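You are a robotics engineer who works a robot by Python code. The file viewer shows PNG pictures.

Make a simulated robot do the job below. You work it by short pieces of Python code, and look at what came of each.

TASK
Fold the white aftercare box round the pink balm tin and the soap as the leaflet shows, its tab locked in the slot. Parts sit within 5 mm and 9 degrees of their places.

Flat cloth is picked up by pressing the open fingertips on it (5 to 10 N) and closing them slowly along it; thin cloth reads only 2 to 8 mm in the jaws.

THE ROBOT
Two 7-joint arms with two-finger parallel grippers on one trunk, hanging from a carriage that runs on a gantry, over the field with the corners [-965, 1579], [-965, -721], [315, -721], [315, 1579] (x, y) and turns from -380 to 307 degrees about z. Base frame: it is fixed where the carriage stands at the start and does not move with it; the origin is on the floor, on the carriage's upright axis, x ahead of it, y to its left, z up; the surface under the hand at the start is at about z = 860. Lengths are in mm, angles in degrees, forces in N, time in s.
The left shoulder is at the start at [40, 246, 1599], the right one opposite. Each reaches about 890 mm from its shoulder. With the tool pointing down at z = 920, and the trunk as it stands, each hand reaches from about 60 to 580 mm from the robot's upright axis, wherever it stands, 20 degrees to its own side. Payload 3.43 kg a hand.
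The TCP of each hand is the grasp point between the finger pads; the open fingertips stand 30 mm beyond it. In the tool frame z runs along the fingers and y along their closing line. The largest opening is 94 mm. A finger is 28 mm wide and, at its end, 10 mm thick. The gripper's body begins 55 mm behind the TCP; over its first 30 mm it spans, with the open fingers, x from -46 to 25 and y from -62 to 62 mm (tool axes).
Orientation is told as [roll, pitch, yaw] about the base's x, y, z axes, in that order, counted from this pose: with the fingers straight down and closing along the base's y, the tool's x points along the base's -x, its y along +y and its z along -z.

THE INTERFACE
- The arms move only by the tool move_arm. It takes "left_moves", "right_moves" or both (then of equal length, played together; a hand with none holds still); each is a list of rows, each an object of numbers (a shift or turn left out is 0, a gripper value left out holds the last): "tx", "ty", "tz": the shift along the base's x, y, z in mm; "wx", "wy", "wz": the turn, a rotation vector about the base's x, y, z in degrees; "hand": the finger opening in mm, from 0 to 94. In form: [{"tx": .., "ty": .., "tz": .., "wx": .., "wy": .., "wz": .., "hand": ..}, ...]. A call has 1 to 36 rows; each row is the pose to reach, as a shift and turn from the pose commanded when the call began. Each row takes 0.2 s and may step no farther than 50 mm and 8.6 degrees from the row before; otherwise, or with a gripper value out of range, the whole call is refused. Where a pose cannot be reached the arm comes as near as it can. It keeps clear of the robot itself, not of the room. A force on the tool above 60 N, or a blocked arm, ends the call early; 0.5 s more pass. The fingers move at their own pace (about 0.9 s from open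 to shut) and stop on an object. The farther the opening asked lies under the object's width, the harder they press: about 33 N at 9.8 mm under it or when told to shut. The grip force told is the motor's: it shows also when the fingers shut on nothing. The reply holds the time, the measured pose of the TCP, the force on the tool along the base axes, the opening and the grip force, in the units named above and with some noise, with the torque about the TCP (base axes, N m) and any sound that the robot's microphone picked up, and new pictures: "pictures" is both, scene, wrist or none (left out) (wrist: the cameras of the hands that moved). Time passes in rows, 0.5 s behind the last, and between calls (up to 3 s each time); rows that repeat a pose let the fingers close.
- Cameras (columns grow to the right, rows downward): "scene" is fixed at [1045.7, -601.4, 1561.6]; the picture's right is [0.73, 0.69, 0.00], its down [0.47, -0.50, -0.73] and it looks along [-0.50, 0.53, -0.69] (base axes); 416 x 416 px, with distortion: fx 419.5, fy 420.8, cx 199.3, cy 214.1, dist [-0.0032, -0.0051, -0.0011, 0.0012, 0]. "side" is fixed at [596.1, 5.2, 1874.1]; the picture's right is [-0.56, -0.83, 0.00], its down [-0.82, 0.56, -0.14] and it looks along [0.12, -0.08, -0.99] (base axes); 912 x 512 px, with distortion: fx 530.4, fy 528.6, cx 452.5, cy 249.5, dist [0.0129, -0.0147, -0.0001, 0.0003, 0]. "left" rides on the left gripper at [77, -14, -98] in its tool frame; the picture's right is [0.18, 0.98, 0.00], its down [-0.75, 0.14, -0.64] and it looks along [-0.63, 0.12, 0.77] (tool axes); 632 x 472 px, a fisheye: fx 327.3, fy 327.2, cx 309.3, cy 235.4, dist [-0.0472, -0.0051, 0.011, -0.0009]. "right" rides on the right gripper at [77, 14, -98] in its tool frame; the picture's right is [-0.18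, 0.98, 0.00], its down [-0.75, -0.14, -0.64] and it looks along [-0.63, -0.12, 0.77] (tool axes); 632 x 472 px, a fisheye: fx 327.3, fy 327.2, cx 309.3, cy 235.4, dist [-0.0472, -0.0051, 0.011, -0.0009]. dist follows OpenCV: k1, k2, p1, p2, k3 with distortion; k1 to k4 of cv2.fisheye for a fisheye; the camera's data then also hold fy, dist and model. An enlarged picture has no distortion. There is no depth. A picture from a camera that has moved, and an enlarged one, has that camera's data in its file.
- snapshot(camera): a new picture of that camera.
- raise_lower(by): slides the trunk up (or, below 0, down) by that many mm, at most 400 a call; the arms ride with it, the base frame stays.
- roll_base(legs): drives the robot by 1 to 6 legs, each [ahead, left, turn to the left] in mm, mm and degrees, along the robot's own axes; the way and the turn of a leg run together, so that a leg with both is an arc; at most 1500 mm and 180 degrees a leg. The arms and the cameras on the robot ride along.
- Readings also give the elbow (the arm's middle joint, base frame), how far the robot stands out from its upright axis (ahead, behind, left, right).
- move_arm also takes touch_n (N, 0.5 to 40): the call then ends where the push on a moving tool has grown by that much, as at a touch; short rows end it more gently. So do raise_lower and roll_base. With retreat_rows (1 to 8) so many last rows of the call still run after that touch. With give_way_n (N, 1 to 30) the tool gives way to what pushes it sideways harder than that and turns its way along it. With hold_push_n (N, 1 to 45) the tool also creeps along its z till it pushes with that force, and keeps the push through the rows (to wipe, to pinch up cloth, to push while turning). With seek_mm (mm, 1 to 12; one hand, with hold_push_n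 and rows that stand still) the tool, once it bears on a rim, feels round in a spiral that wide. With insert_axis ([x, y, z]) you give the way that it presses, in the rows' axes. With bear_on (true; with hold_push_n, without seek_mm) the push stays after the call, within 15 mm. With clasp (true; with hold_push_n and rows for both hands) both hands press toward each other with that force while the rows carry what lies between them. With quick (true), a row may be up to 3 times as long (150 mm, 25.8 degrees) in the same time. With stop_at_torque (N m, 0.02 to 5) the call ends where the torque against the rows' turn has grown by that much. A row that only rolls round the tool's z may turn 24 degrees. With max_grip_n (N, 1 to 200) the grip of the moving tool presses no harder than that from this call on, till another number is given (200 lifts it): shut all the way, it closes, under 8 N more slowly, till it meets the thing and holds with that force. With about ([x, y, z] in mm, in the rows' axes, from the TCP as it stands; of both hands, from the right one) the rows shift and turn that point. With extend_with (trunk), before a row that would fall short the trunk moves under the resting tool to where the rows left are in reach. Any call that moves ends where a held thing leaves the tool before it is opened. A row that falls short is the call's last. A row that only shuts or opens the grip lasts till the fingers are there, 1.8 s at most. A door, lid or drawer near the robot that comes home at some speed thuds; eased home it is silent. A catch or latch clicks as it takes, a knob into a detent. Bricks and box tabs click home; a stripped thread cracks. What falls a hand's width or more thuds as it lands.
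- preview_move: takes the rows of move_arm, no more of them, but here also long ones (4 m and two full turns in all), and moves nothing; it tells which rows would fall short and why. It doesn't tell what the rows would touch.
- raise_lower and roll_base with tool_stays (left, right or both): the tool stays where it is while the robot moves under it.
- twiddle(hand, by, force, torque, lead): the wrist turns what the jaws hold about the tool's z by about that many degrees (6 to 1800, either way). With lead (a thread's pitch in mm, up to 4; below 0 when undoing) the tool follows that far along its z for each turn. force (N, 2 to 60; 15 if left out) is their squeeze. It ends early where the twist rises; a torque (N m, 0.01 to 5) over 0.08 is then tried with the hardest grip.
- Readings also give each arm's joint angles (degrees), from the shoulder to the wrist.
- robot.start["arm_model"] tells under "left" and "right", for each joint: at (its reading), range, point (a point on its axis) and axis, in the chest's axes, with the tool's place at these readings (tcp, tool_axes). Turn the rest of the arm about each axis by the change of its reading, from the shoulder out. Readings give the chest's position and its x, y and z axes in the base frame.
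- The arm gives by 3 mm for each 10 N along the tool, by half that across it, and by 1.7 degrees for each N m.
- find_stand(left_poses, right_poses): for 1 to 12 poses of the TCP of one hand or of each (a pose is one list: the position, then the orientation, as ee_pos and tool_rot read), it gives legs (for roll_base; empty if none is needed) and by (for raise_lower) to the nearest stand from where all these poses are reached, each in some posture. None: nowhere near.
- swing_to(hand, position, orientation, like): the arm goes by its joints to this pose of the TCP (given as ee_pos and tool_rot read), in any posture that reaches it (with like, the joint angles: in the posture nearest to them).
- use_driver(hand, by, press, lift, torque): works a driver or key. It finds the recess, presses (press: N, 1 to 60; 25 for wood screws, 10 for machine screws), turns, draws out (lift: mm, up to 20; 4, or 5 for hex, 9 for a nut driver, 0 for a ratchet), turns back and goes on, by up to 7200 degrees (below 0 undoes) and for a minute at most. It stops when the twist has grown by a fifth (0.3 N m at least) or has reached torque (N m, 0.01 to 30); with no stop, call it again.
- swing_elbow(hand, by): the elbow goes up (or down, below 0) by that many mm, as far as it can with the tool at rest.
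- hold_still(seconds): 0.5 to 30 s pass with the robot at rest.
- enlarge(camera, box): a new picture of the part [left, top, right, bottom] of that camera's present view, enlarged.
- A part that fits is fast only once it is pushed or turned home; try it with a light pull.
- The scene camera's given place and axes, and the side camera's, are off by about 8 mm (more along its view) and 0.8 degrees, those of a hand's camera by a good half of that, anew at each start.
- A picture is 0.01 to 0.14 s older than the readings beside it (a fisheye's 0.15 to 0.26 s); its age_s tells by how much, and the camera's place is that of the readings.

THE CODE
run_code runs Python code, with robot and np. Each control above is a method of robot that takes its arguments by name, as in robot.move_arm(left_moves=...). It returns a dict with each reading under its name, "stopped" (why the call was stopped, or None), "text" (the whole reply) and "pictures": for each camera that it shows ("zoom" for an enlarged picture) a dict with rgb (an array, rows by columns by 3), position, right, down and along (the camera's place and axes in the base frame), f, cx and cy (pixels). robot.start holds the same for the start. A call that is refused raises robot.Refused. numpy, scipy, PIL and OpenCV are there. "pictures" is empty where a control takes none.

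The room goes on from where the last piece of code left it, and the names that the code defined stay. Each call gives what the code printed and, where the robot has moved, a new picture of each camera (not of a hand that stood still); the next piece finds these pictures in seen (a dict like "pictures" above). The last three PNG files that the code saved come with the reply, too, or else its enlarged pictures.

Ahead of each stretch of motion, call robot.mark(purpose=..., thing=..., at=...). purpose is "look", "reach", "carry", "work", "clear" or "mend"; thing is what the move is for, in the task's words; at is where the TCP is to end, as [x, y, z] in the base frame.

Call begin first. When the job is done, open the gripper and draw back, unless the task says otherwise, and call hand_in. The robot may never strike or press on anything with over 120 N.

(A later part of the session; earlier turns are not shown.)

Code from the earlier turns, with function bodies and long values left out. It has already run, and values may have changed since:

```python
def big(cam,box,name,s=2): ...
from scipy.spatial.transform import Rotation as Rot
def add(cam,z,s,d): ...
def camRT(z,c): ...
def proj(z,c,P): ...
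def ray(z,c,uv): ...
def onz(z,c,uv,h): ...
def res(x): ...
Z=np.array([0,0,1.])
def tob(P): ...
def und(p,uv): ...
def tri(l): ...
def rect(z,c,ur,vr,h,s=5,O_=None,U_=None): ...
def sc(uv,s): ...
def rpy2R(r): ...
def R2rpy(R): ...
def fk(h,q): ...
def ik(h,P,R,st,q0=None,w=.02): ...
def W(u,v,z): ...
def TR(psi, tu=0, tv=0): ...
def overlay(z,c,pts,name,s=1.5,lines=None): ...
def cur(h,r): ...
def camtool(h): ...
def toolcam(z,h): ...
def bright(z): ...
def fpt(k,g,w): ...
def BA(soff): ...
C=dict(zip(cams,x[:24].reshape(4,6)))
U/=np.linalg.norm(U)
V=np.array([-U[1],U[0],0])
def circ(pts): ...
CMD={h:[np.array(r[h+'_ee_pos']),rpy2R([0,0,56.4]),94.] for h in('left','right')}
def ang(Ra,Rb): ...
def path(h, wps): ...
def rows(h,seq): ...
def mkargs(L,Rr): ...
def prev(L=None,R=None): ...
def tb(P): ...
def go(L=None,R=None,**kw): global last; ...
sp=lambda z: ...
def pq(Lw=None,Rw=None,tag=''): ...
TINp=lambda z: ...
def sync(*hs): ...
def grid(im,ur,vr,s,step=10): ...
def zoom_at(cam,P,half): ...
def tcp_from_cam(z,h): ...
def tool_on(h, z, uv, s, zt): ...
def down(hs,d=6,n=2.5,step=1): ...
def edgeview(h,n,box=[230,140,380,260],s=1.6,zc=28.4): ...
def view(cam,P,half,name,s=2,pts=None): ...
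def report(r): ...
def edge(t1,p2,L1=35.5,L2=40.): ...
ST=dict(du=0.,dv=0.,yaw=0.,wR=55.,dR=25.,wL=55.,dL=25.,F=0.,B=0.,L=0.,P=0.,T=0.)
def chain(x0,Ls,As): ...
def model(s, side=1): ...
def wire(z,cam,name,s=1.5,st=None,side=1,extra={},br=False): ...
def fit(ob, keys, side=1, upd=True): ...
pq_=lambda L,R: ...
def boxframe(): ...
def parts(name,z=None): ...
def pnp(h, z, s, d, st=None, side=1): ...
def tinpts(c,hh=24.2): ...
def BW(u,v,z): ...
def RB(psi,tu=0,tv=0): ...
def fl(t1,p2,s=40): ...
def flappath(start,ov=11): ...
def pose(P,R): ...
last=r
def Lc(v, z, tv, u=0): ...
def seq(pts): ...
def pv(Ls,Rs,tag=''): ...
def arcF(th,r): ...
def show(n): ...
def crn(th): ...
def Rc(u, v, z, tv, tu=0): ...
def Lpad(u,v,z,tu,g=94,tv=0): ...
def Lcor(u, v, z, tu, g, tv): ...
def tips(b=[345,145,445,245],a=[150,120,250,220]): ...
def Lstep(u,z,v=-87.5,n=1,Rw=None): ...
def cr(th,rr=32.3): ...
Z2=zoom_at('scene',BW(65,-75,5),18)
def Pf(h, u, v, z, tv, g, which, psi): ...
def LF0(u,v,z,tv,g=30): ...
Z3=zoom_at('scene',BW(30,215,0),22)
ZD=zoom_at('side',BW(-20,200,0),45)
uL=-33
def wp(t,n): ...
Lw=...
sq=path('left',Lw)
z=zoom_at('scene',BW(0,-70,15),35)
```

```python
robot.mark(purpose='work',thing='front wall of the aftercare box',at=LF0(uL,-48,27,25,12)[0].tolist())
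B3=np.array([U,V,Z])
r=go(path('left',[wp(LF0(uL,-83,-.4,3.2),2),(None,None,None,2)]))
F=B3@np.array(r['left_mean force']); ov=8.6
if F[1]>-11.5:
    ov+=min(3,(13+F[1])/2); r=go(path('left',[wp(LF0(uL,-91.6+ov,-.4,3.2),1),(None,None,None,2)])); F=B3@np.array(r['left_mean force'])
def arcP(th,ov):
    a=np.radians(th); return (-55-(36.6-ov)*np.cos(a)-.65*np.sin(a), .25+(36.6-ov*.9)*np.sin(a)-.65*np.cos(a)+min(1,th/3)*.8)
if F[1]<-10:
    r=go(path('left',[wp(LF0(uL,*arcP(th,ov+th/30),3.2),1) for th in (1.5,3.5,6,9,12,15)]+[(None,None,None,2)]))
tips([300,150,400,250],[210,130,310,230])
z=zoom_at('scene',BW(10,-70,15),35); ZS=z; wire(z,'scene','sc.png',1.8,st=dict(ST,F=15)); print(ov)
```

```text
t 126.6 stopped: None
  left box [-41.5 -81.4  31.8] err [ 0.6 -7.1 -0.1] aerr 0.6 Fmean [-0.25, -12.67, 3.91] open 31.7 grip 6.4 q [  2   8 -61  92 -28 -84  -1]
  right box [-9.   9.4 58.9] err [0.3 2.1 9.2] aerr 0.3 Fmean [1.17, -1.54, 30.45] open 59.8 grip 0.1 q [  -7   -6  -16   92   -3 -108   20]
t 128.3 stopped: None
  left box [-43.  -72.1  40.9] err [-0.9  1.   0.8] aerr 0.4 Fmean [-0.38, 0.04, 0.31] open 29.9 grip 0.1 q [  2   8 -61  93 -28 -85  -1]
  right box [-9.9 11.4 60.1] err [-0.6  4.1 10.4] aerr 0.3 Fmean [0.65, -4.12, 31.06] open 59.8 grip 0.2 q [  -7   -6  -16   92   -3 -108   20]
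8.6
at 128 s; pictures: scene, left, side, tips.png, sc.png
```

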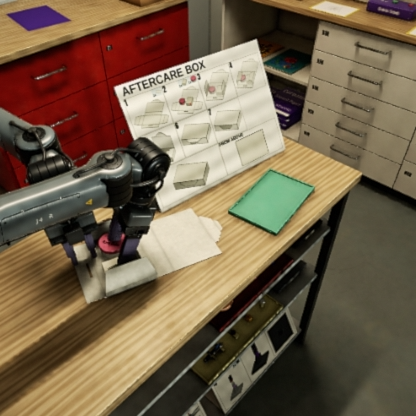

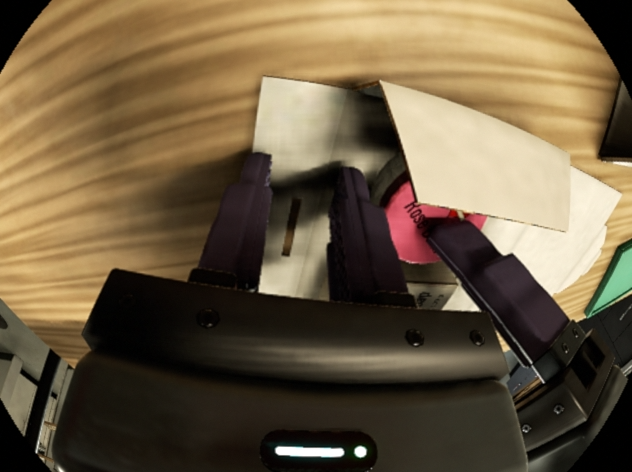

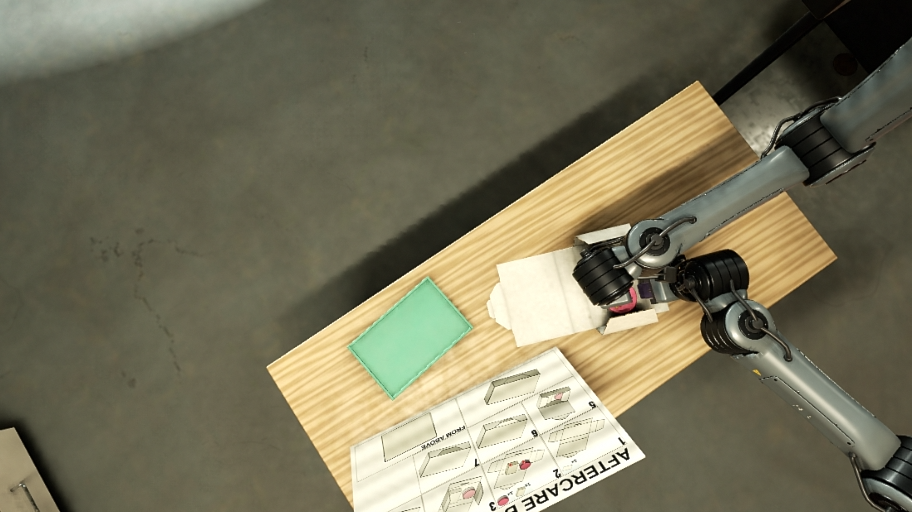

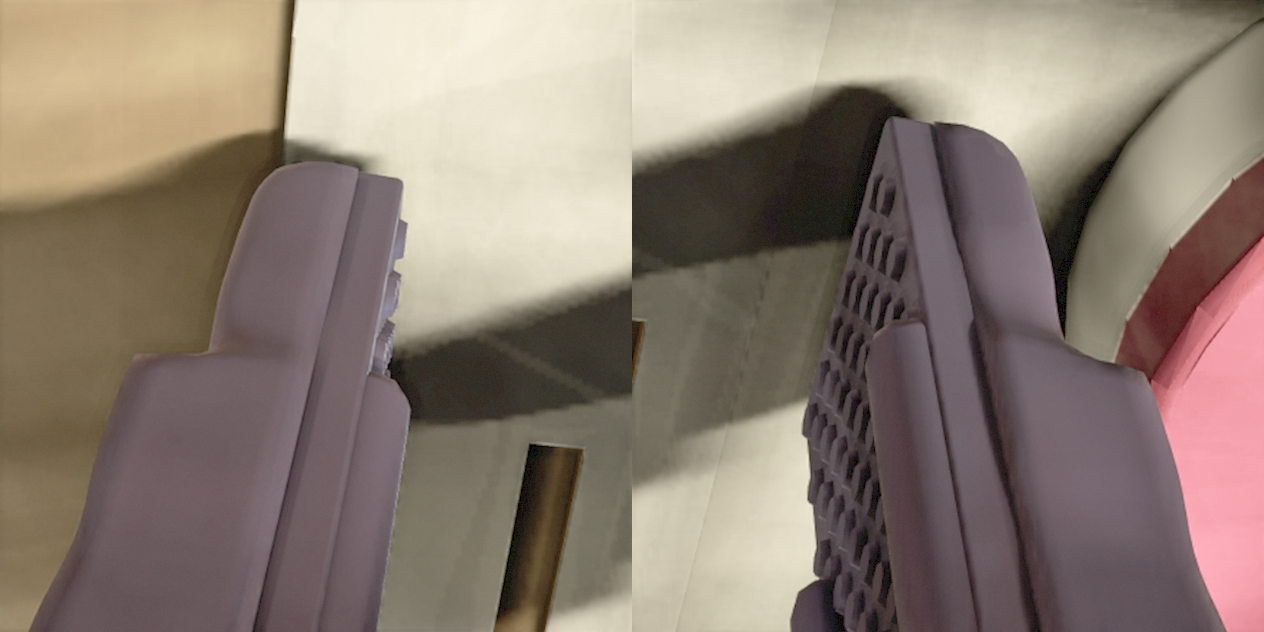

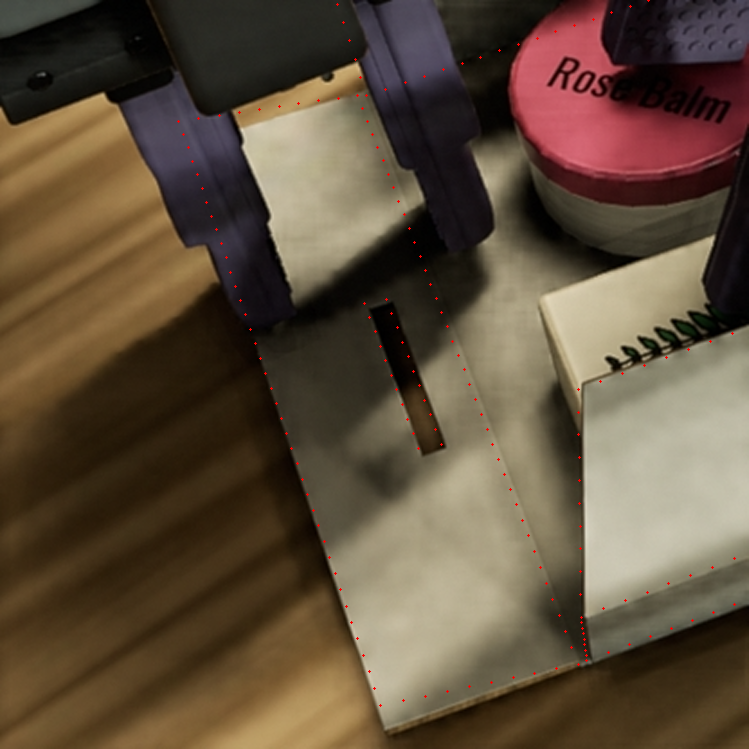

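```python
Z2=zoom_at('scene',BW(65,-75,5),18); wire(Z2,'scene','sc.png',2)
ZL=robot.enlarge(camera='left',box=[245,55,395,135])['pictures']['zoom']; wire(ZL,'left','wl.png',2,br=True)
print(last['text'])
```

```text
clock: 128.3
left_ee_pos: [439.5, -349.8, 900.0]
left_tool_rot: [3.6, -0.1, -20.2]
left_ft_force: [-0.1, 0.1, -0.1]
left_mean force: [-0.34, 0.18, 0.31]
left_ft_torque: [-0.01, -0.01, 0.01]
left_opening: 29.9
left_finger_force: 0.1
left_joint angles: [2.0, 7.9, -60.9, 93.1, -28.3, -84.8, -0.9]
left_elbow: [85.1, -382.7, 1141.4]
right_ee_pos: [500.9, -284.1, 919.2]
right_tool_rot: [0.8, 22.1, 69.1]
right_ft_force: [0.4, -3.9, 30.6]
right_mean force: [-0.9, -4.07, 31.06]
right_ft_torque: [-0.06, 0.04, -0.07]
right_opening: 59.8
right_finger_force: 0.2
right_joint angles: [-7.0, -6.5, -15.9, 92.2, -2.6, -108.1, 20.4]
right_elbow: [509.1, -580.4, 1140.6]
left joints allow a turn about the tool's z of: [220.0, -230.0]
trunk travel left (down, up): [-633.0, 148.0]
robot x, y, heading: [311.6, -538.8, 69.9]
stands out: [433.0, 94.0, 336.0, 310.0]
chest position: [310.9, -538.2, 1480.6]
chest axes: [[0.3417, 0.9398, 0.0004], [-0.9398, 0.3417, -0.0005], [-0.0006, -0.0003, 1.0]]
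at 128 s; pictures: sc.png, wl.png
```

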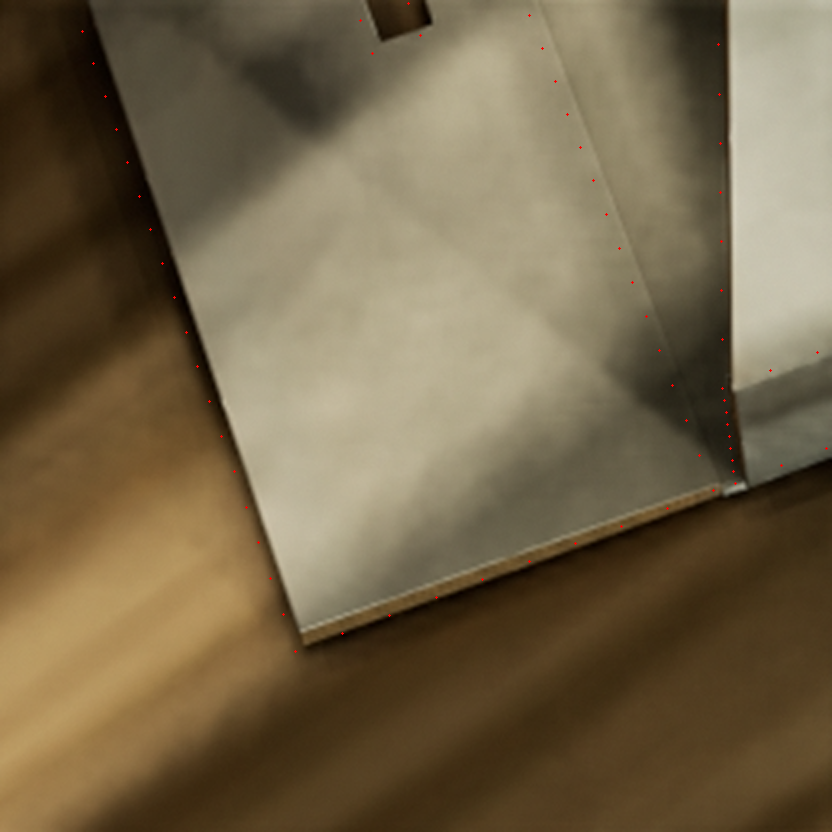

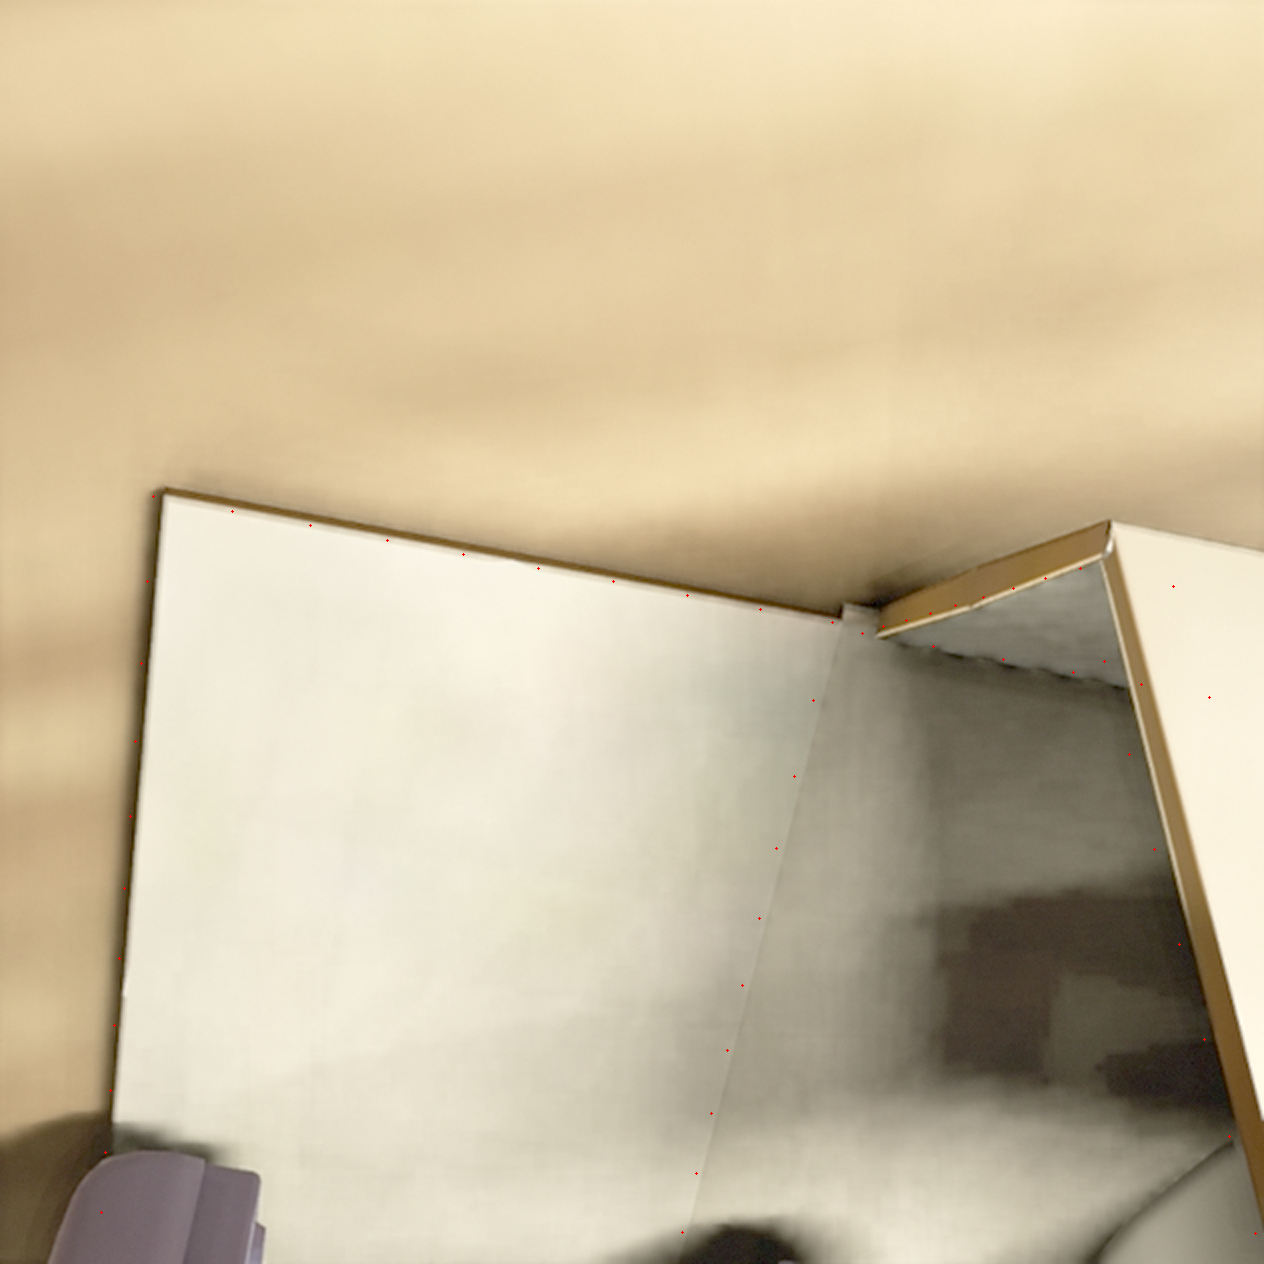

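```python
ST['dv']=-3.0
robot.mark(purpose='mend',thing='front wall of the aftercare box',at=LF0(uL,-80,-.6,3.2)[0].tolist())
pR0=CMD['right'][0].copy()
Lw=[wp(LF0(uL,-95,5,3.1),2),wp(LF0(uL,-95,-.3,3.1),1),wp(LF0(uL,-92,-.8,3.1),1),wp(LF0(uL,-80,-.8,3.1),5),(None,None,None,2)]
Rw=[(pR0-4*Z-2*V,None,None,4),(pR0-4*Z-6*V,None,None,5),(None,None,None,2)]
pq(Lw,Rw)
r=go(path('left',Lw),path('right',Rw),max_grip_n=25)
tips([300,150,400,250],[210,130,310,230])
```

```text
| every row is in reach
t 130.2 stopped: stopped in row 8 (left hand): the arm was blocked (hand on something outside); the commanded pose is now the measured one
  left box [-44.  -81.   32.4] err [0. 0. 0.] aerr 0.4 F [-0.01, -1.62, -0.4] open 29.7 grip 0.8 q [  2   8 -61  92 -28 -84  -1]
  right box [-11.3   8.5  60.3] err [0. 0. 0.] aerr 0.8 F [0.54, 0.53, 1.0] open 59.5 grip 0.1 q [  -7   -6  -16   93   -3 -108   21]
  ['stops so far: 1']
at 130 s; pictures: scene, left, side, tips.png
```

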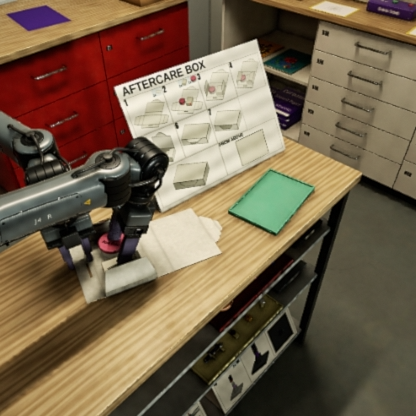

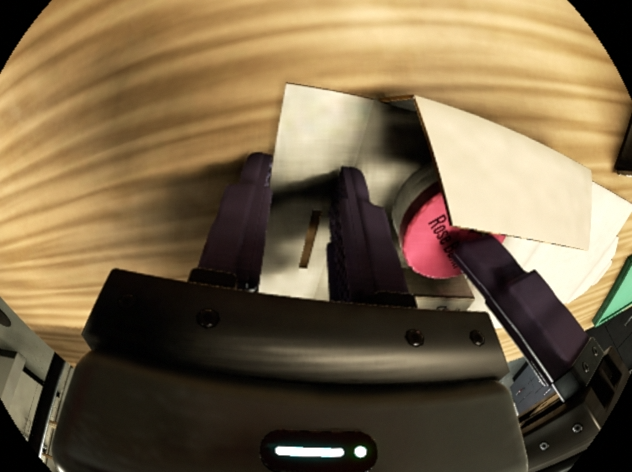

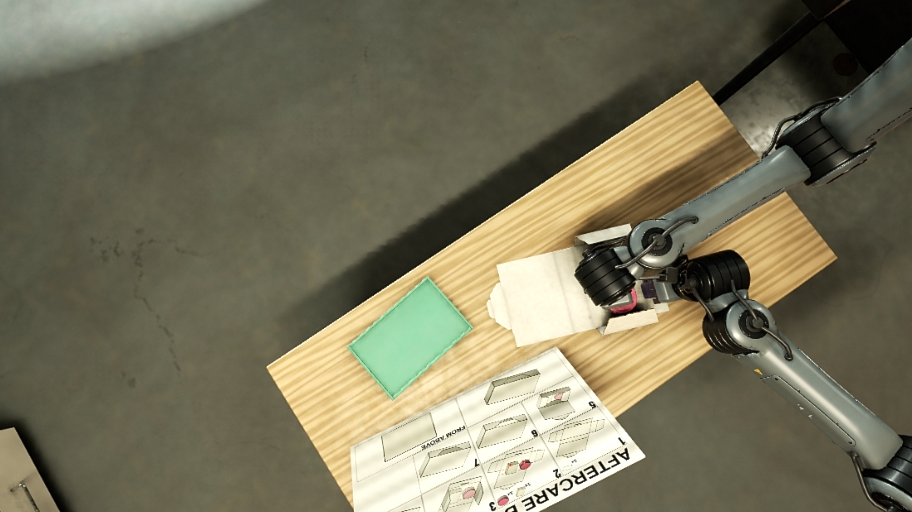

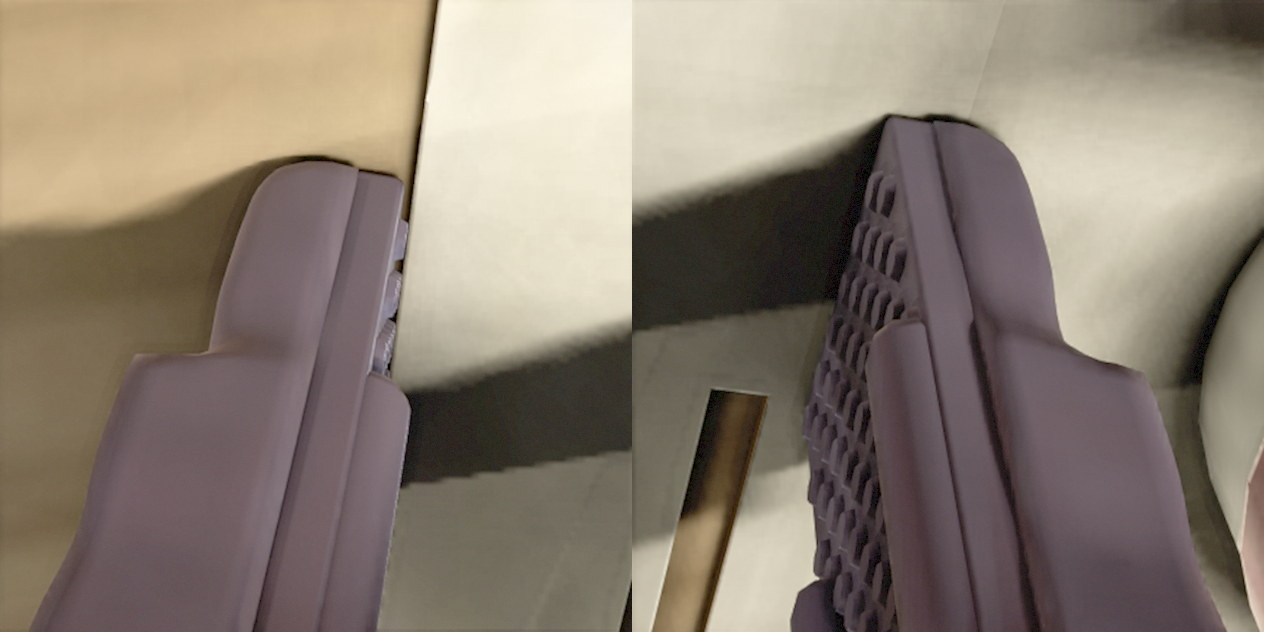

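```python
for h in('left','right'): CMD[h][0],CMD[h][1]=[np.array(x) for x in cur(h,last)]
def RotU(a): return Rot.from_rotvec(np.radians(a)*(BW(1,0,0)-BW(0,0,0))).as_matrix()
def RotV(a): return Rot.from_rotvec(np.radians(a)*(BW(0,1,0)-BW(0,0,0))).as_matrix()
def RW(v,s,lean=38,tilt=8,back=0,g=44):
    # right hand astride the right wall; leading tip corner at v, s along the wall
    R=RotV(tilt)@RB(90,0,lean); a=np.radians(tilt)
    P=BW(80.4+s*np.sin(a),v,.25+s*np.cos(a)+.4)
    return (P-(30.8+back)*R[:,2]+14*R[:,0],R,g)
def about(t,c,a,g=None):
    Q=RotU(a); return (c+Q@(t[0]-c),Q@t[1],t[2] if g is None else g)
print(B3@RW(-43,22)[1][:,2], tb(RW(-43,22)[0]))
def Lw_(th,depth,g=0,u=-42):
    # left jaws along the front wall at angle th, holding its last 'depth' mm
    R=RB(0,0,90-th); a=np.radians(th); s=36.6-depth
    return (BW(u,-55-s*np.cos(a),.25+s*np.sin(a)+.7)-30.8*R[:,2],R,g)
uL=-42
Ls=[LF0(uL,-102,4,15,14),LF0(uL,-102,7.6,45,14),LF0(uL,-102,7.6,45,14),LF0(uL,-102,7.6,45,14),LF0(uL,-102,7.6,45,14),LF0(uL,-85,7.6,45,14),Lw_(45,16),Lw_(45,16),Lw_(75,16),Lw_(105,16)]
Rs=[(Rc(5,20,60,-22),RB(90,0,-22),44),(BW(70,-25,112),RB(90,-4,10),44),RW(-43,22,back=45),RW(-43,22),about(RW(-43,22),BW(0,55,0),-5.5),about(RW(-43,22),BW(0,55,0),-5.5),about(RW(-43,22,back=45),BW(0,55,0),-5.5),(BW(130,0,140),RB(110,0,10),30),(BW(60,150,110),RB(150,0,0),30),(BW(0,230,60),RB(180,0,-3),30)]
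pv(Ls,Rs)
ZS=zoom_at('scene',BW(70,-30,25),32); wire(ZS,'scene','sc.png',2)
ZD=zoom_at('side',BW(20,100,0),110); wire(ZD,'side','sd.png',1.3)
```

```text
[-0.1  0.6 -0.8] [ 76.5 -74.3  37.9]
 | every row is in reach
at 130 s; pictures: scene, side, sc.png, sd.png
```

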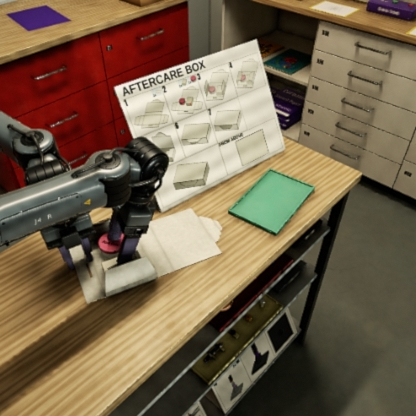

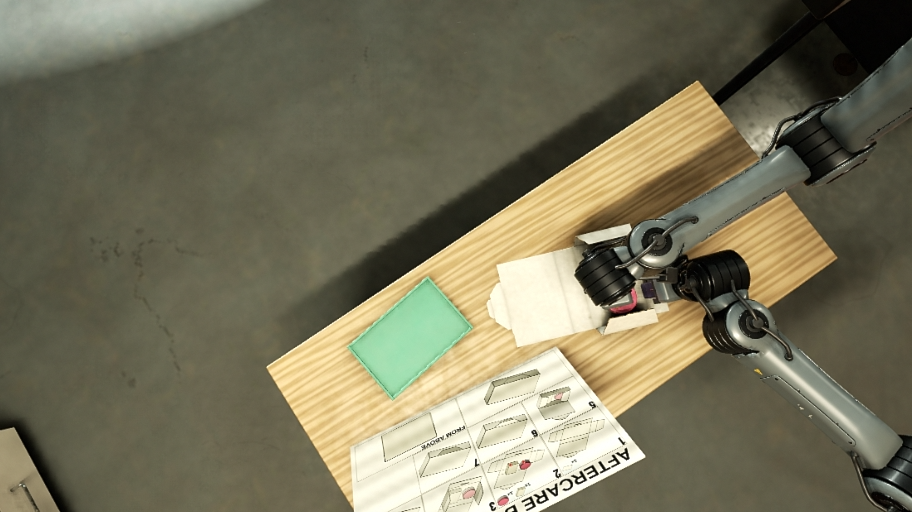

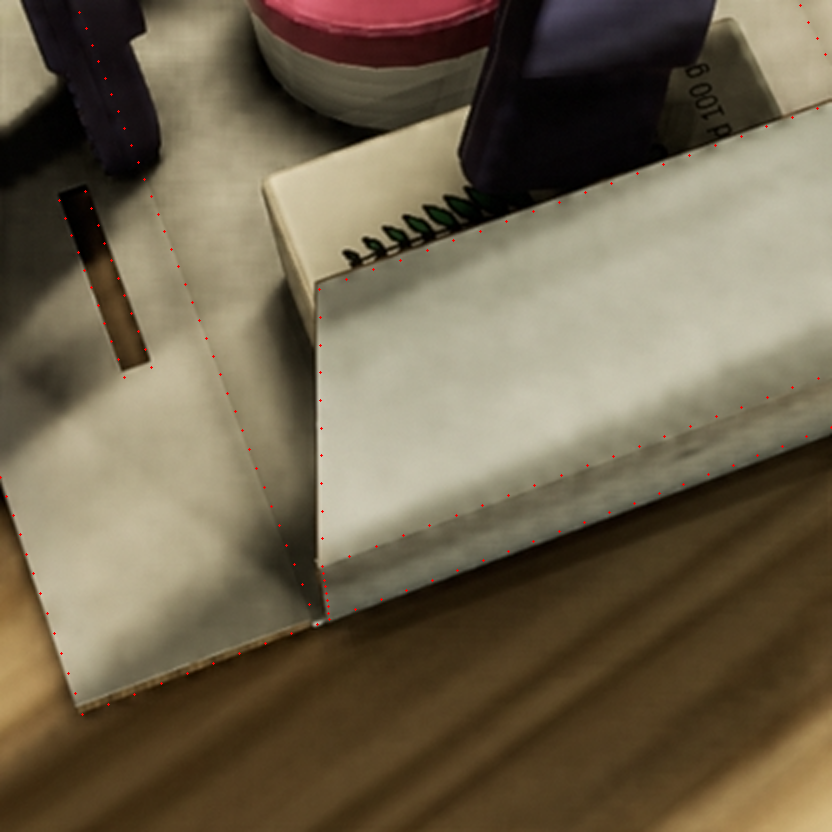

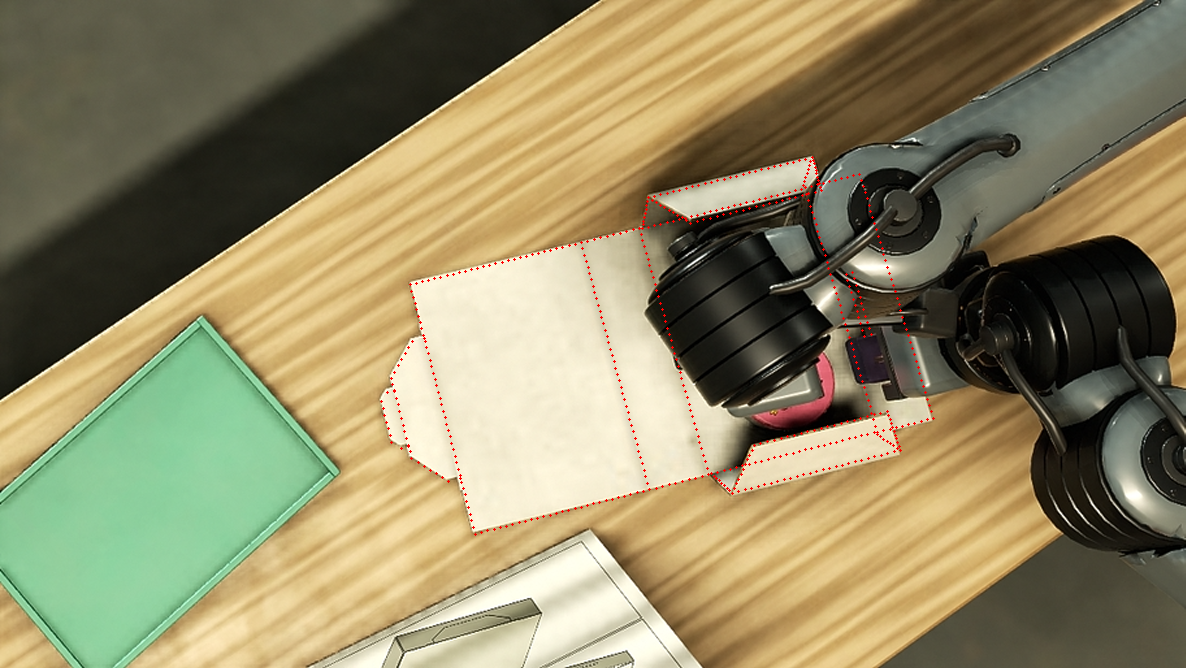

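```python
ST['dv']=-3.3
RWp=lambda back=0,g=26: RW(-45.5,25,36,15,back,g)
robot.mark(purpose='reach',thing='right side wall, to tilt the box for its front wall',at=RWp()[0].tolist())
Rw=[(CMD['right'][0]-22*CMD['right'][1][:,2]+6*Z,RB(90,-1,-15),60,1),(BW(45,-10,113),RotV(6)@RB(90,0,6),26,3),(BW(95,-75,97),RotV(13)@RB(90,0,28),26,3),wp(RWp(30),2),wp(RWp(0),3),(None,None,None,1)]
Lw=[wp(LF0(uL,-98,4,10,30),1),wp(LF0(uL,-103,10,45,14),5),wp(LF0(uL,-100,7.8,45,14),3)]
sq=path('right',Rw); print([round(ang(a[1],b[1]),1) for a,b in zip([CMD['right']]+sq,sq)])
pq(Lw,Rw)
```

```text
[np.float64(6.4), np.float64(7.2), np.float64(7.2), np.float64(7.2), np.float64(7.7), np.float64(7.7), np.float64(7.7), np.float64(4.1), np.float64(4.1), np.float64(0.0), np.float64(0.0), np.float64(0.0), np.float64(0.0)]
 | every row is in reach
at 130 s; pictures: scene, side
```

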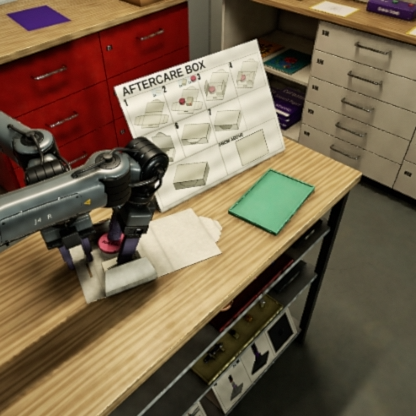

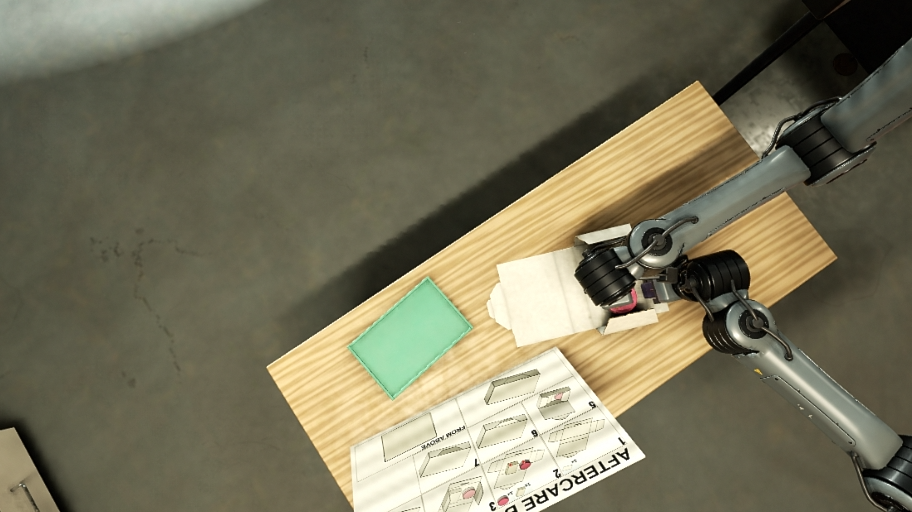

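```python
def box(P):
    q=tb(P)-[ST['du'],ST['dv'],0]; a=np.radians(ST['yaw']); return np.array([q[0]*np.cos(a)+q[1]*np.sin(a),-q[0]*np.sin(a)+q[1]*np.cos(a),q[2]])
print(np.round([box(p+30.8*R[:,2]-14*R[:,0]) for p,R,g in sq]))
r=go(path('left',Lw),sq)
ZS=zoom_at('scene',BW(60,-60,25),35); wire(ZS,'scene','sc.png',2)
zr=robot.enlarge(camera='right',box=[220,120,420,320])['pictures']['zoom']; wire(zr,'right','wr.png',1.5,br=True)
```

```text
[[ -1.  25.  53.]
 [  7.  25.  68.]
 [ 24.  17.  78.]
 [ 42.   7.  84.]
 [ 61.  -9.  84.]
 [ 80. -32.  81.]
 [ 90. -48.  77.]
 [ 92. -59.  63.]
 [ 93. -63.  48.]
 [ 92. -59.  37.]
 [ 88. -50.  28.]
 [ 87. -46.  25.]
 [ 87. -46.  25.]]
t 133.7 stopped: None
  left box [ -48.3 -121.6   36.1] err [ 1.9 -0.7  0.8] aerr 0.1 F [0.65, 0.26, -0.1] open 13.7 grip 0.0 q [  40   -5 -139   90    4  -97   45]
  right box [ 83.2 -73.8  40.6] err [ 1.1  2.7 -0.3] aerr 0.2 F [0.13, -0.06, -0.8] open 25.6 grip 0.0 q [-50   0  -1 113 -12 -25  14]
  ['stops so far: 1']
at 134 s; pictures: scene, right, left, side, sc.png, wr.png
```

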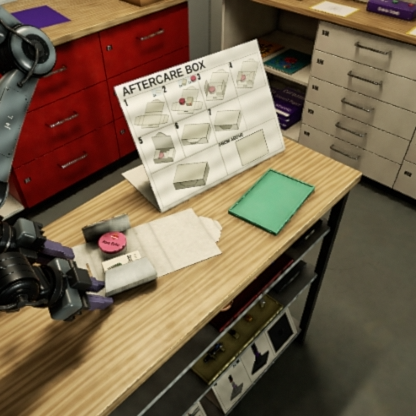

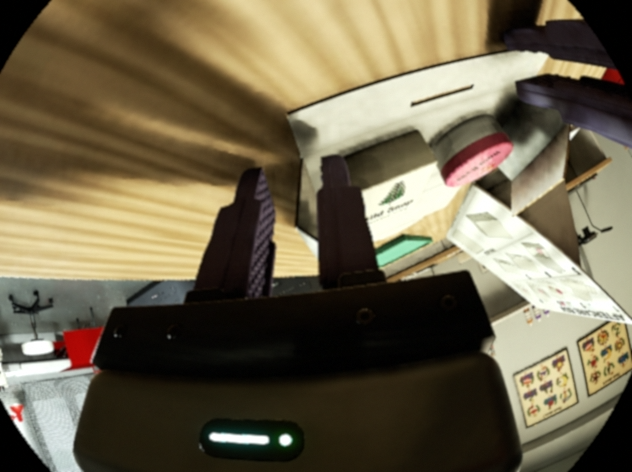

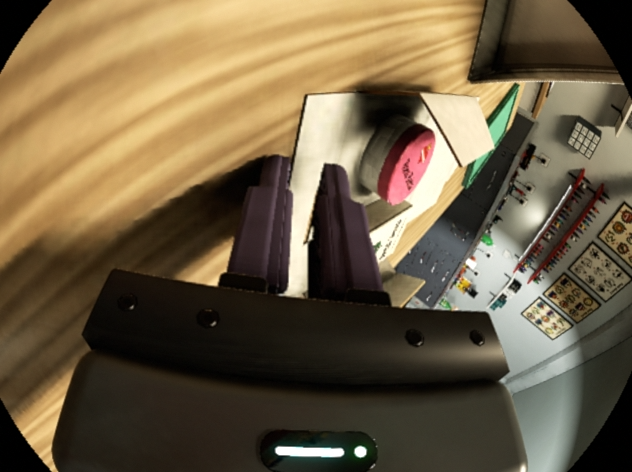

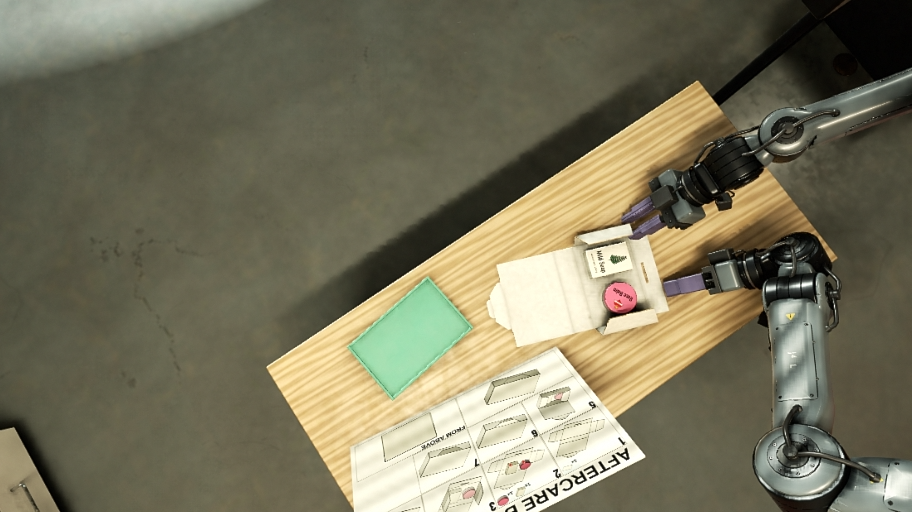

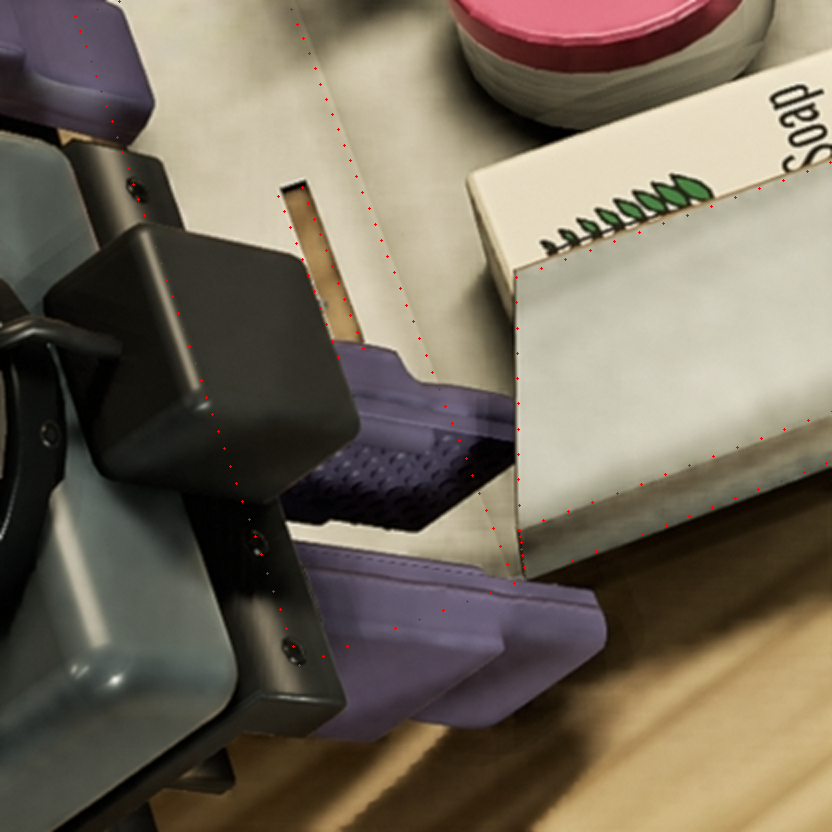

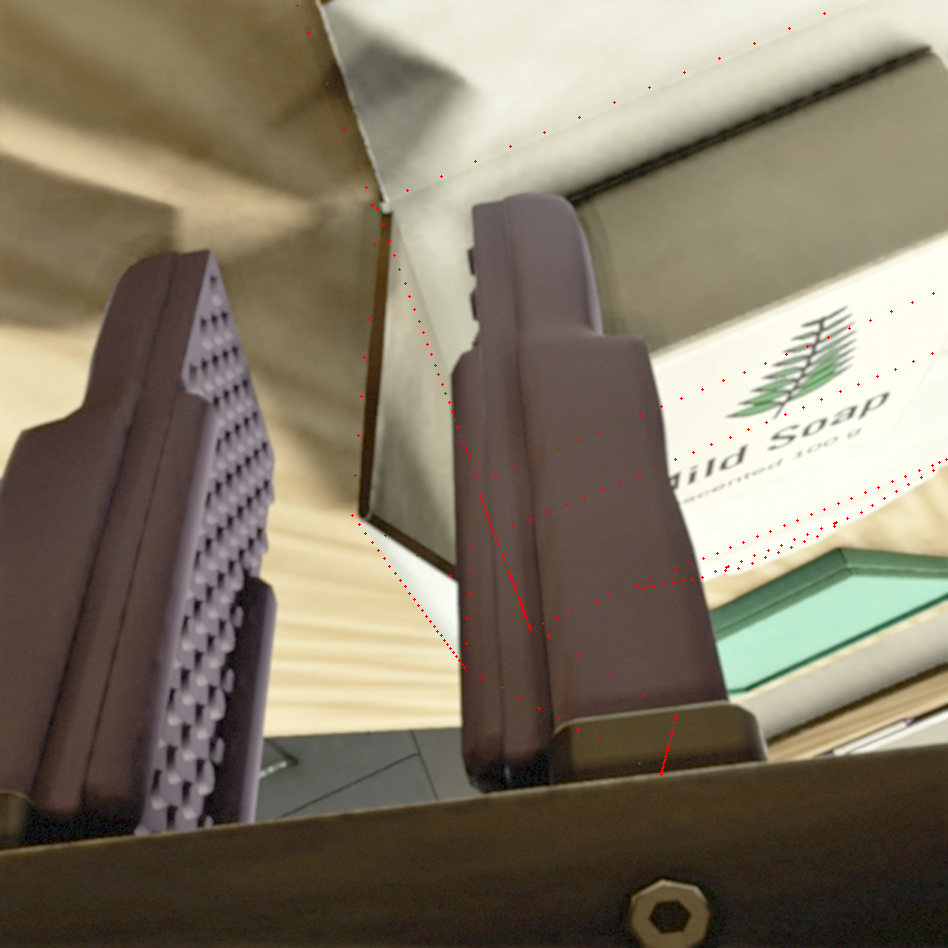

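```python
robot.mark(purpose='work',thing='tilt the box to raise the front wall edge',at=about(RWp(),BW(0,55,0),-5)[0].tolist())
t0=(CMD['right'][0],CMD['right'][1],0)
sq=[t0,t0]+[about(t0,BW(0,55,0),-a) for a in (.8,2.2,3.8,5,5,5)]
r=go(None,sq,max_grip_n=25)
ZS=zoom_at('scene',BW(0,-20,15),60); wire(ZS,'scene','sc.png',2)
ZL=robot.enlarge(camera='left',box=[230,70,430,270])['pictures']['zoom']; wire(ZL,'left','wl.png',1.6,br=True)
```

```text
t 136.2 stopped: None
  left box [ -48.4 -121.6   36.1] err [ 1.8 -0.7  0.8] aerr 0.3 Fmean [-0.03, -0.27, 0.02] open 13.7 grip 0.1 q [  40   -5 -139   90    4  -97   45]
  right box [ 83.7 -71.3  51.9] err [ 1.7  1.1 -0.2] aerr 0.3 Fmean [-0.17, -0.04, -1.17] open 1.3 grip 23.0 q [-50   0  -1 117 -13 -34  17]
  ['stops so far: 1']
at 136 s; pictures: scene, right, side, sc.png, wl.png
```

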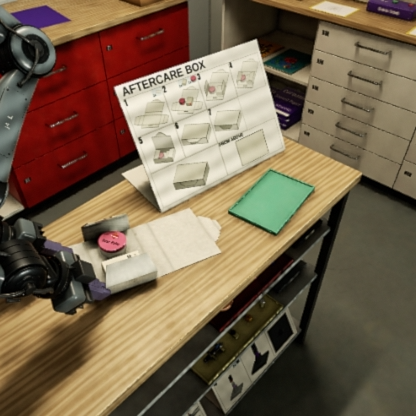

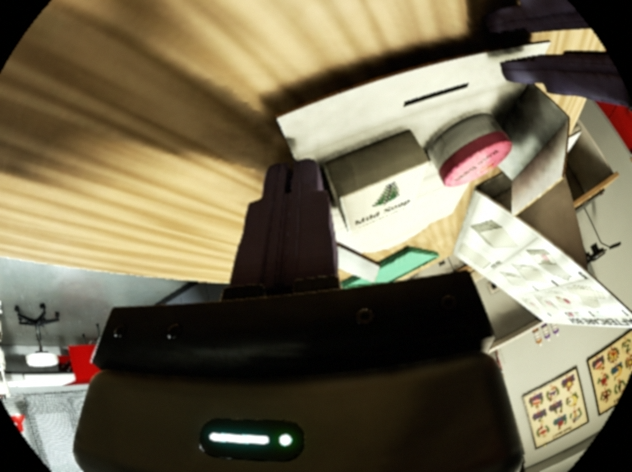

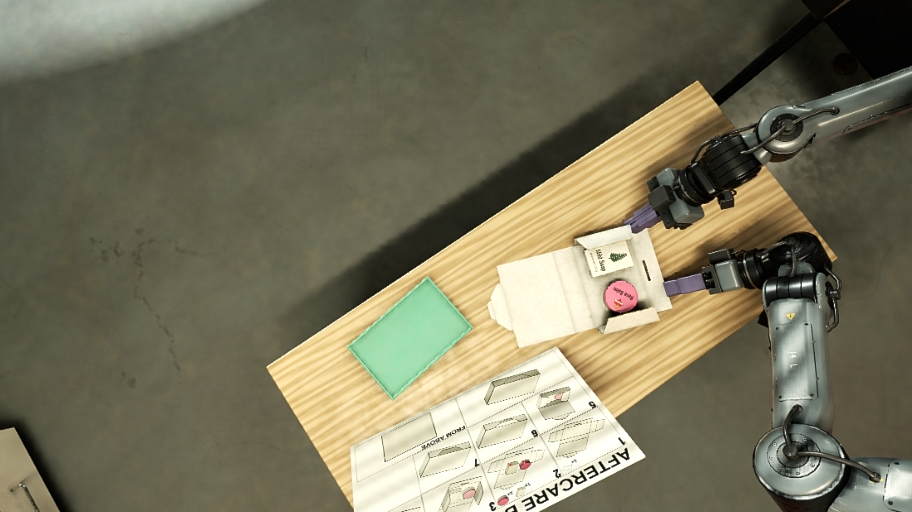

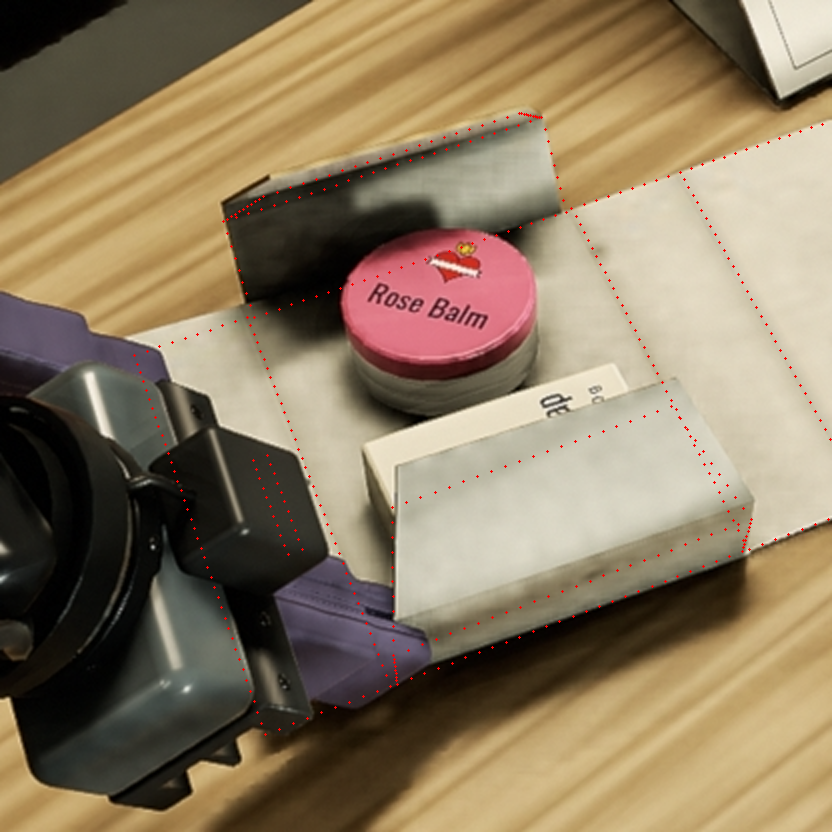

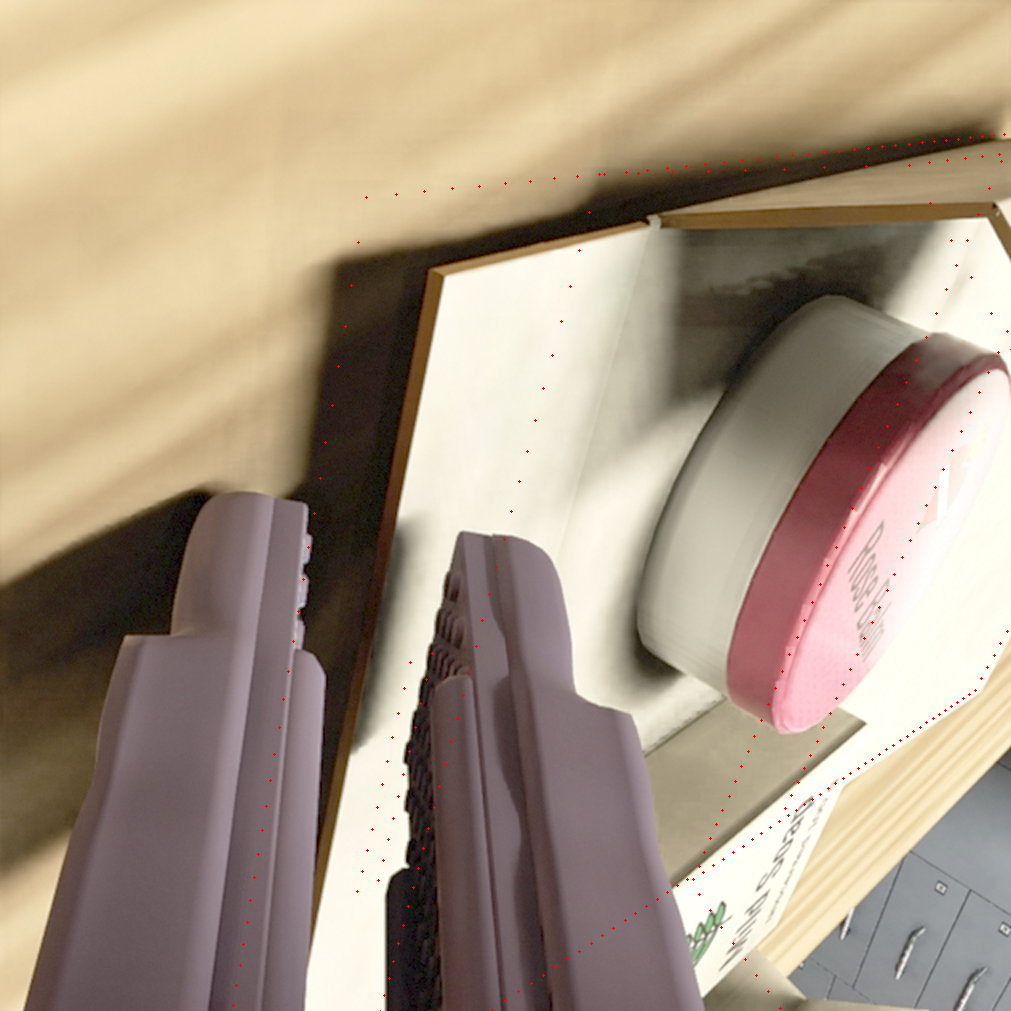

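```python
def onu(z,cam,uv,s,u):
    t,d=ray(z,C[cam],sc(uv,s)); tb_,db=box(t),box(t+d)-box(t); return tb_+db*(u-tb_[0])/db[0]
for u in(-79,-81,-83): print(u,onu(ZL,'left',(444,275),1.6,u),onu(ZL,'left',(648,223),1.6,u))
print('pad edges',onu(ZL,'left',(307,504),1.6,-55),onu(ZL,'left',(460,532),1.6,-55))
print(box(tcp_from_cam(ZL,'left')[0]), box(CMD['left'][0]))
# edge point and finger in the tool frame
for uv in [(444,275),(400,510),(360,730)]:
    t,d=ray(toolcam(ZL,'left'),C['left'],sc(uv,1.6)); print(uv,[np.round(t+d*(x-t[0])/d[0],1) for x in (39,0)])
ZD=zoom_at('side',BW(0,-40,10),60); wire(ZD,'side','sd.png',1.3)
```

```text
-79 [-79.  -97.3  17. ] [-79.  -60.8  12.7]
-81 [ -81.  -102.3   21.1] [-81.  -67.7  17. ]
-83 [ -83.  -107.3   25.1] [-83.  -74.6  21.3]
pad edges [ -55.  -102.4   10.1] [-55.  -92.1  21.2]
[ -40.1 -117.1   35.6] [ -42.  -116.8   35.2]
(444, 275) [array([39. ,  0.7, 27. ]), array([  0. ,  13.2, 152.2])]
(400, 510) [array([ 39. ,  -3.6, -18.7]), array([ 0. ,  4.6, 61. ])]
(360, 730) [array([ 39. ,  -5.8, -42.6]), array([ 0. ,  0.2, 13.3])]
at 136 s; pictures: sd.png
```

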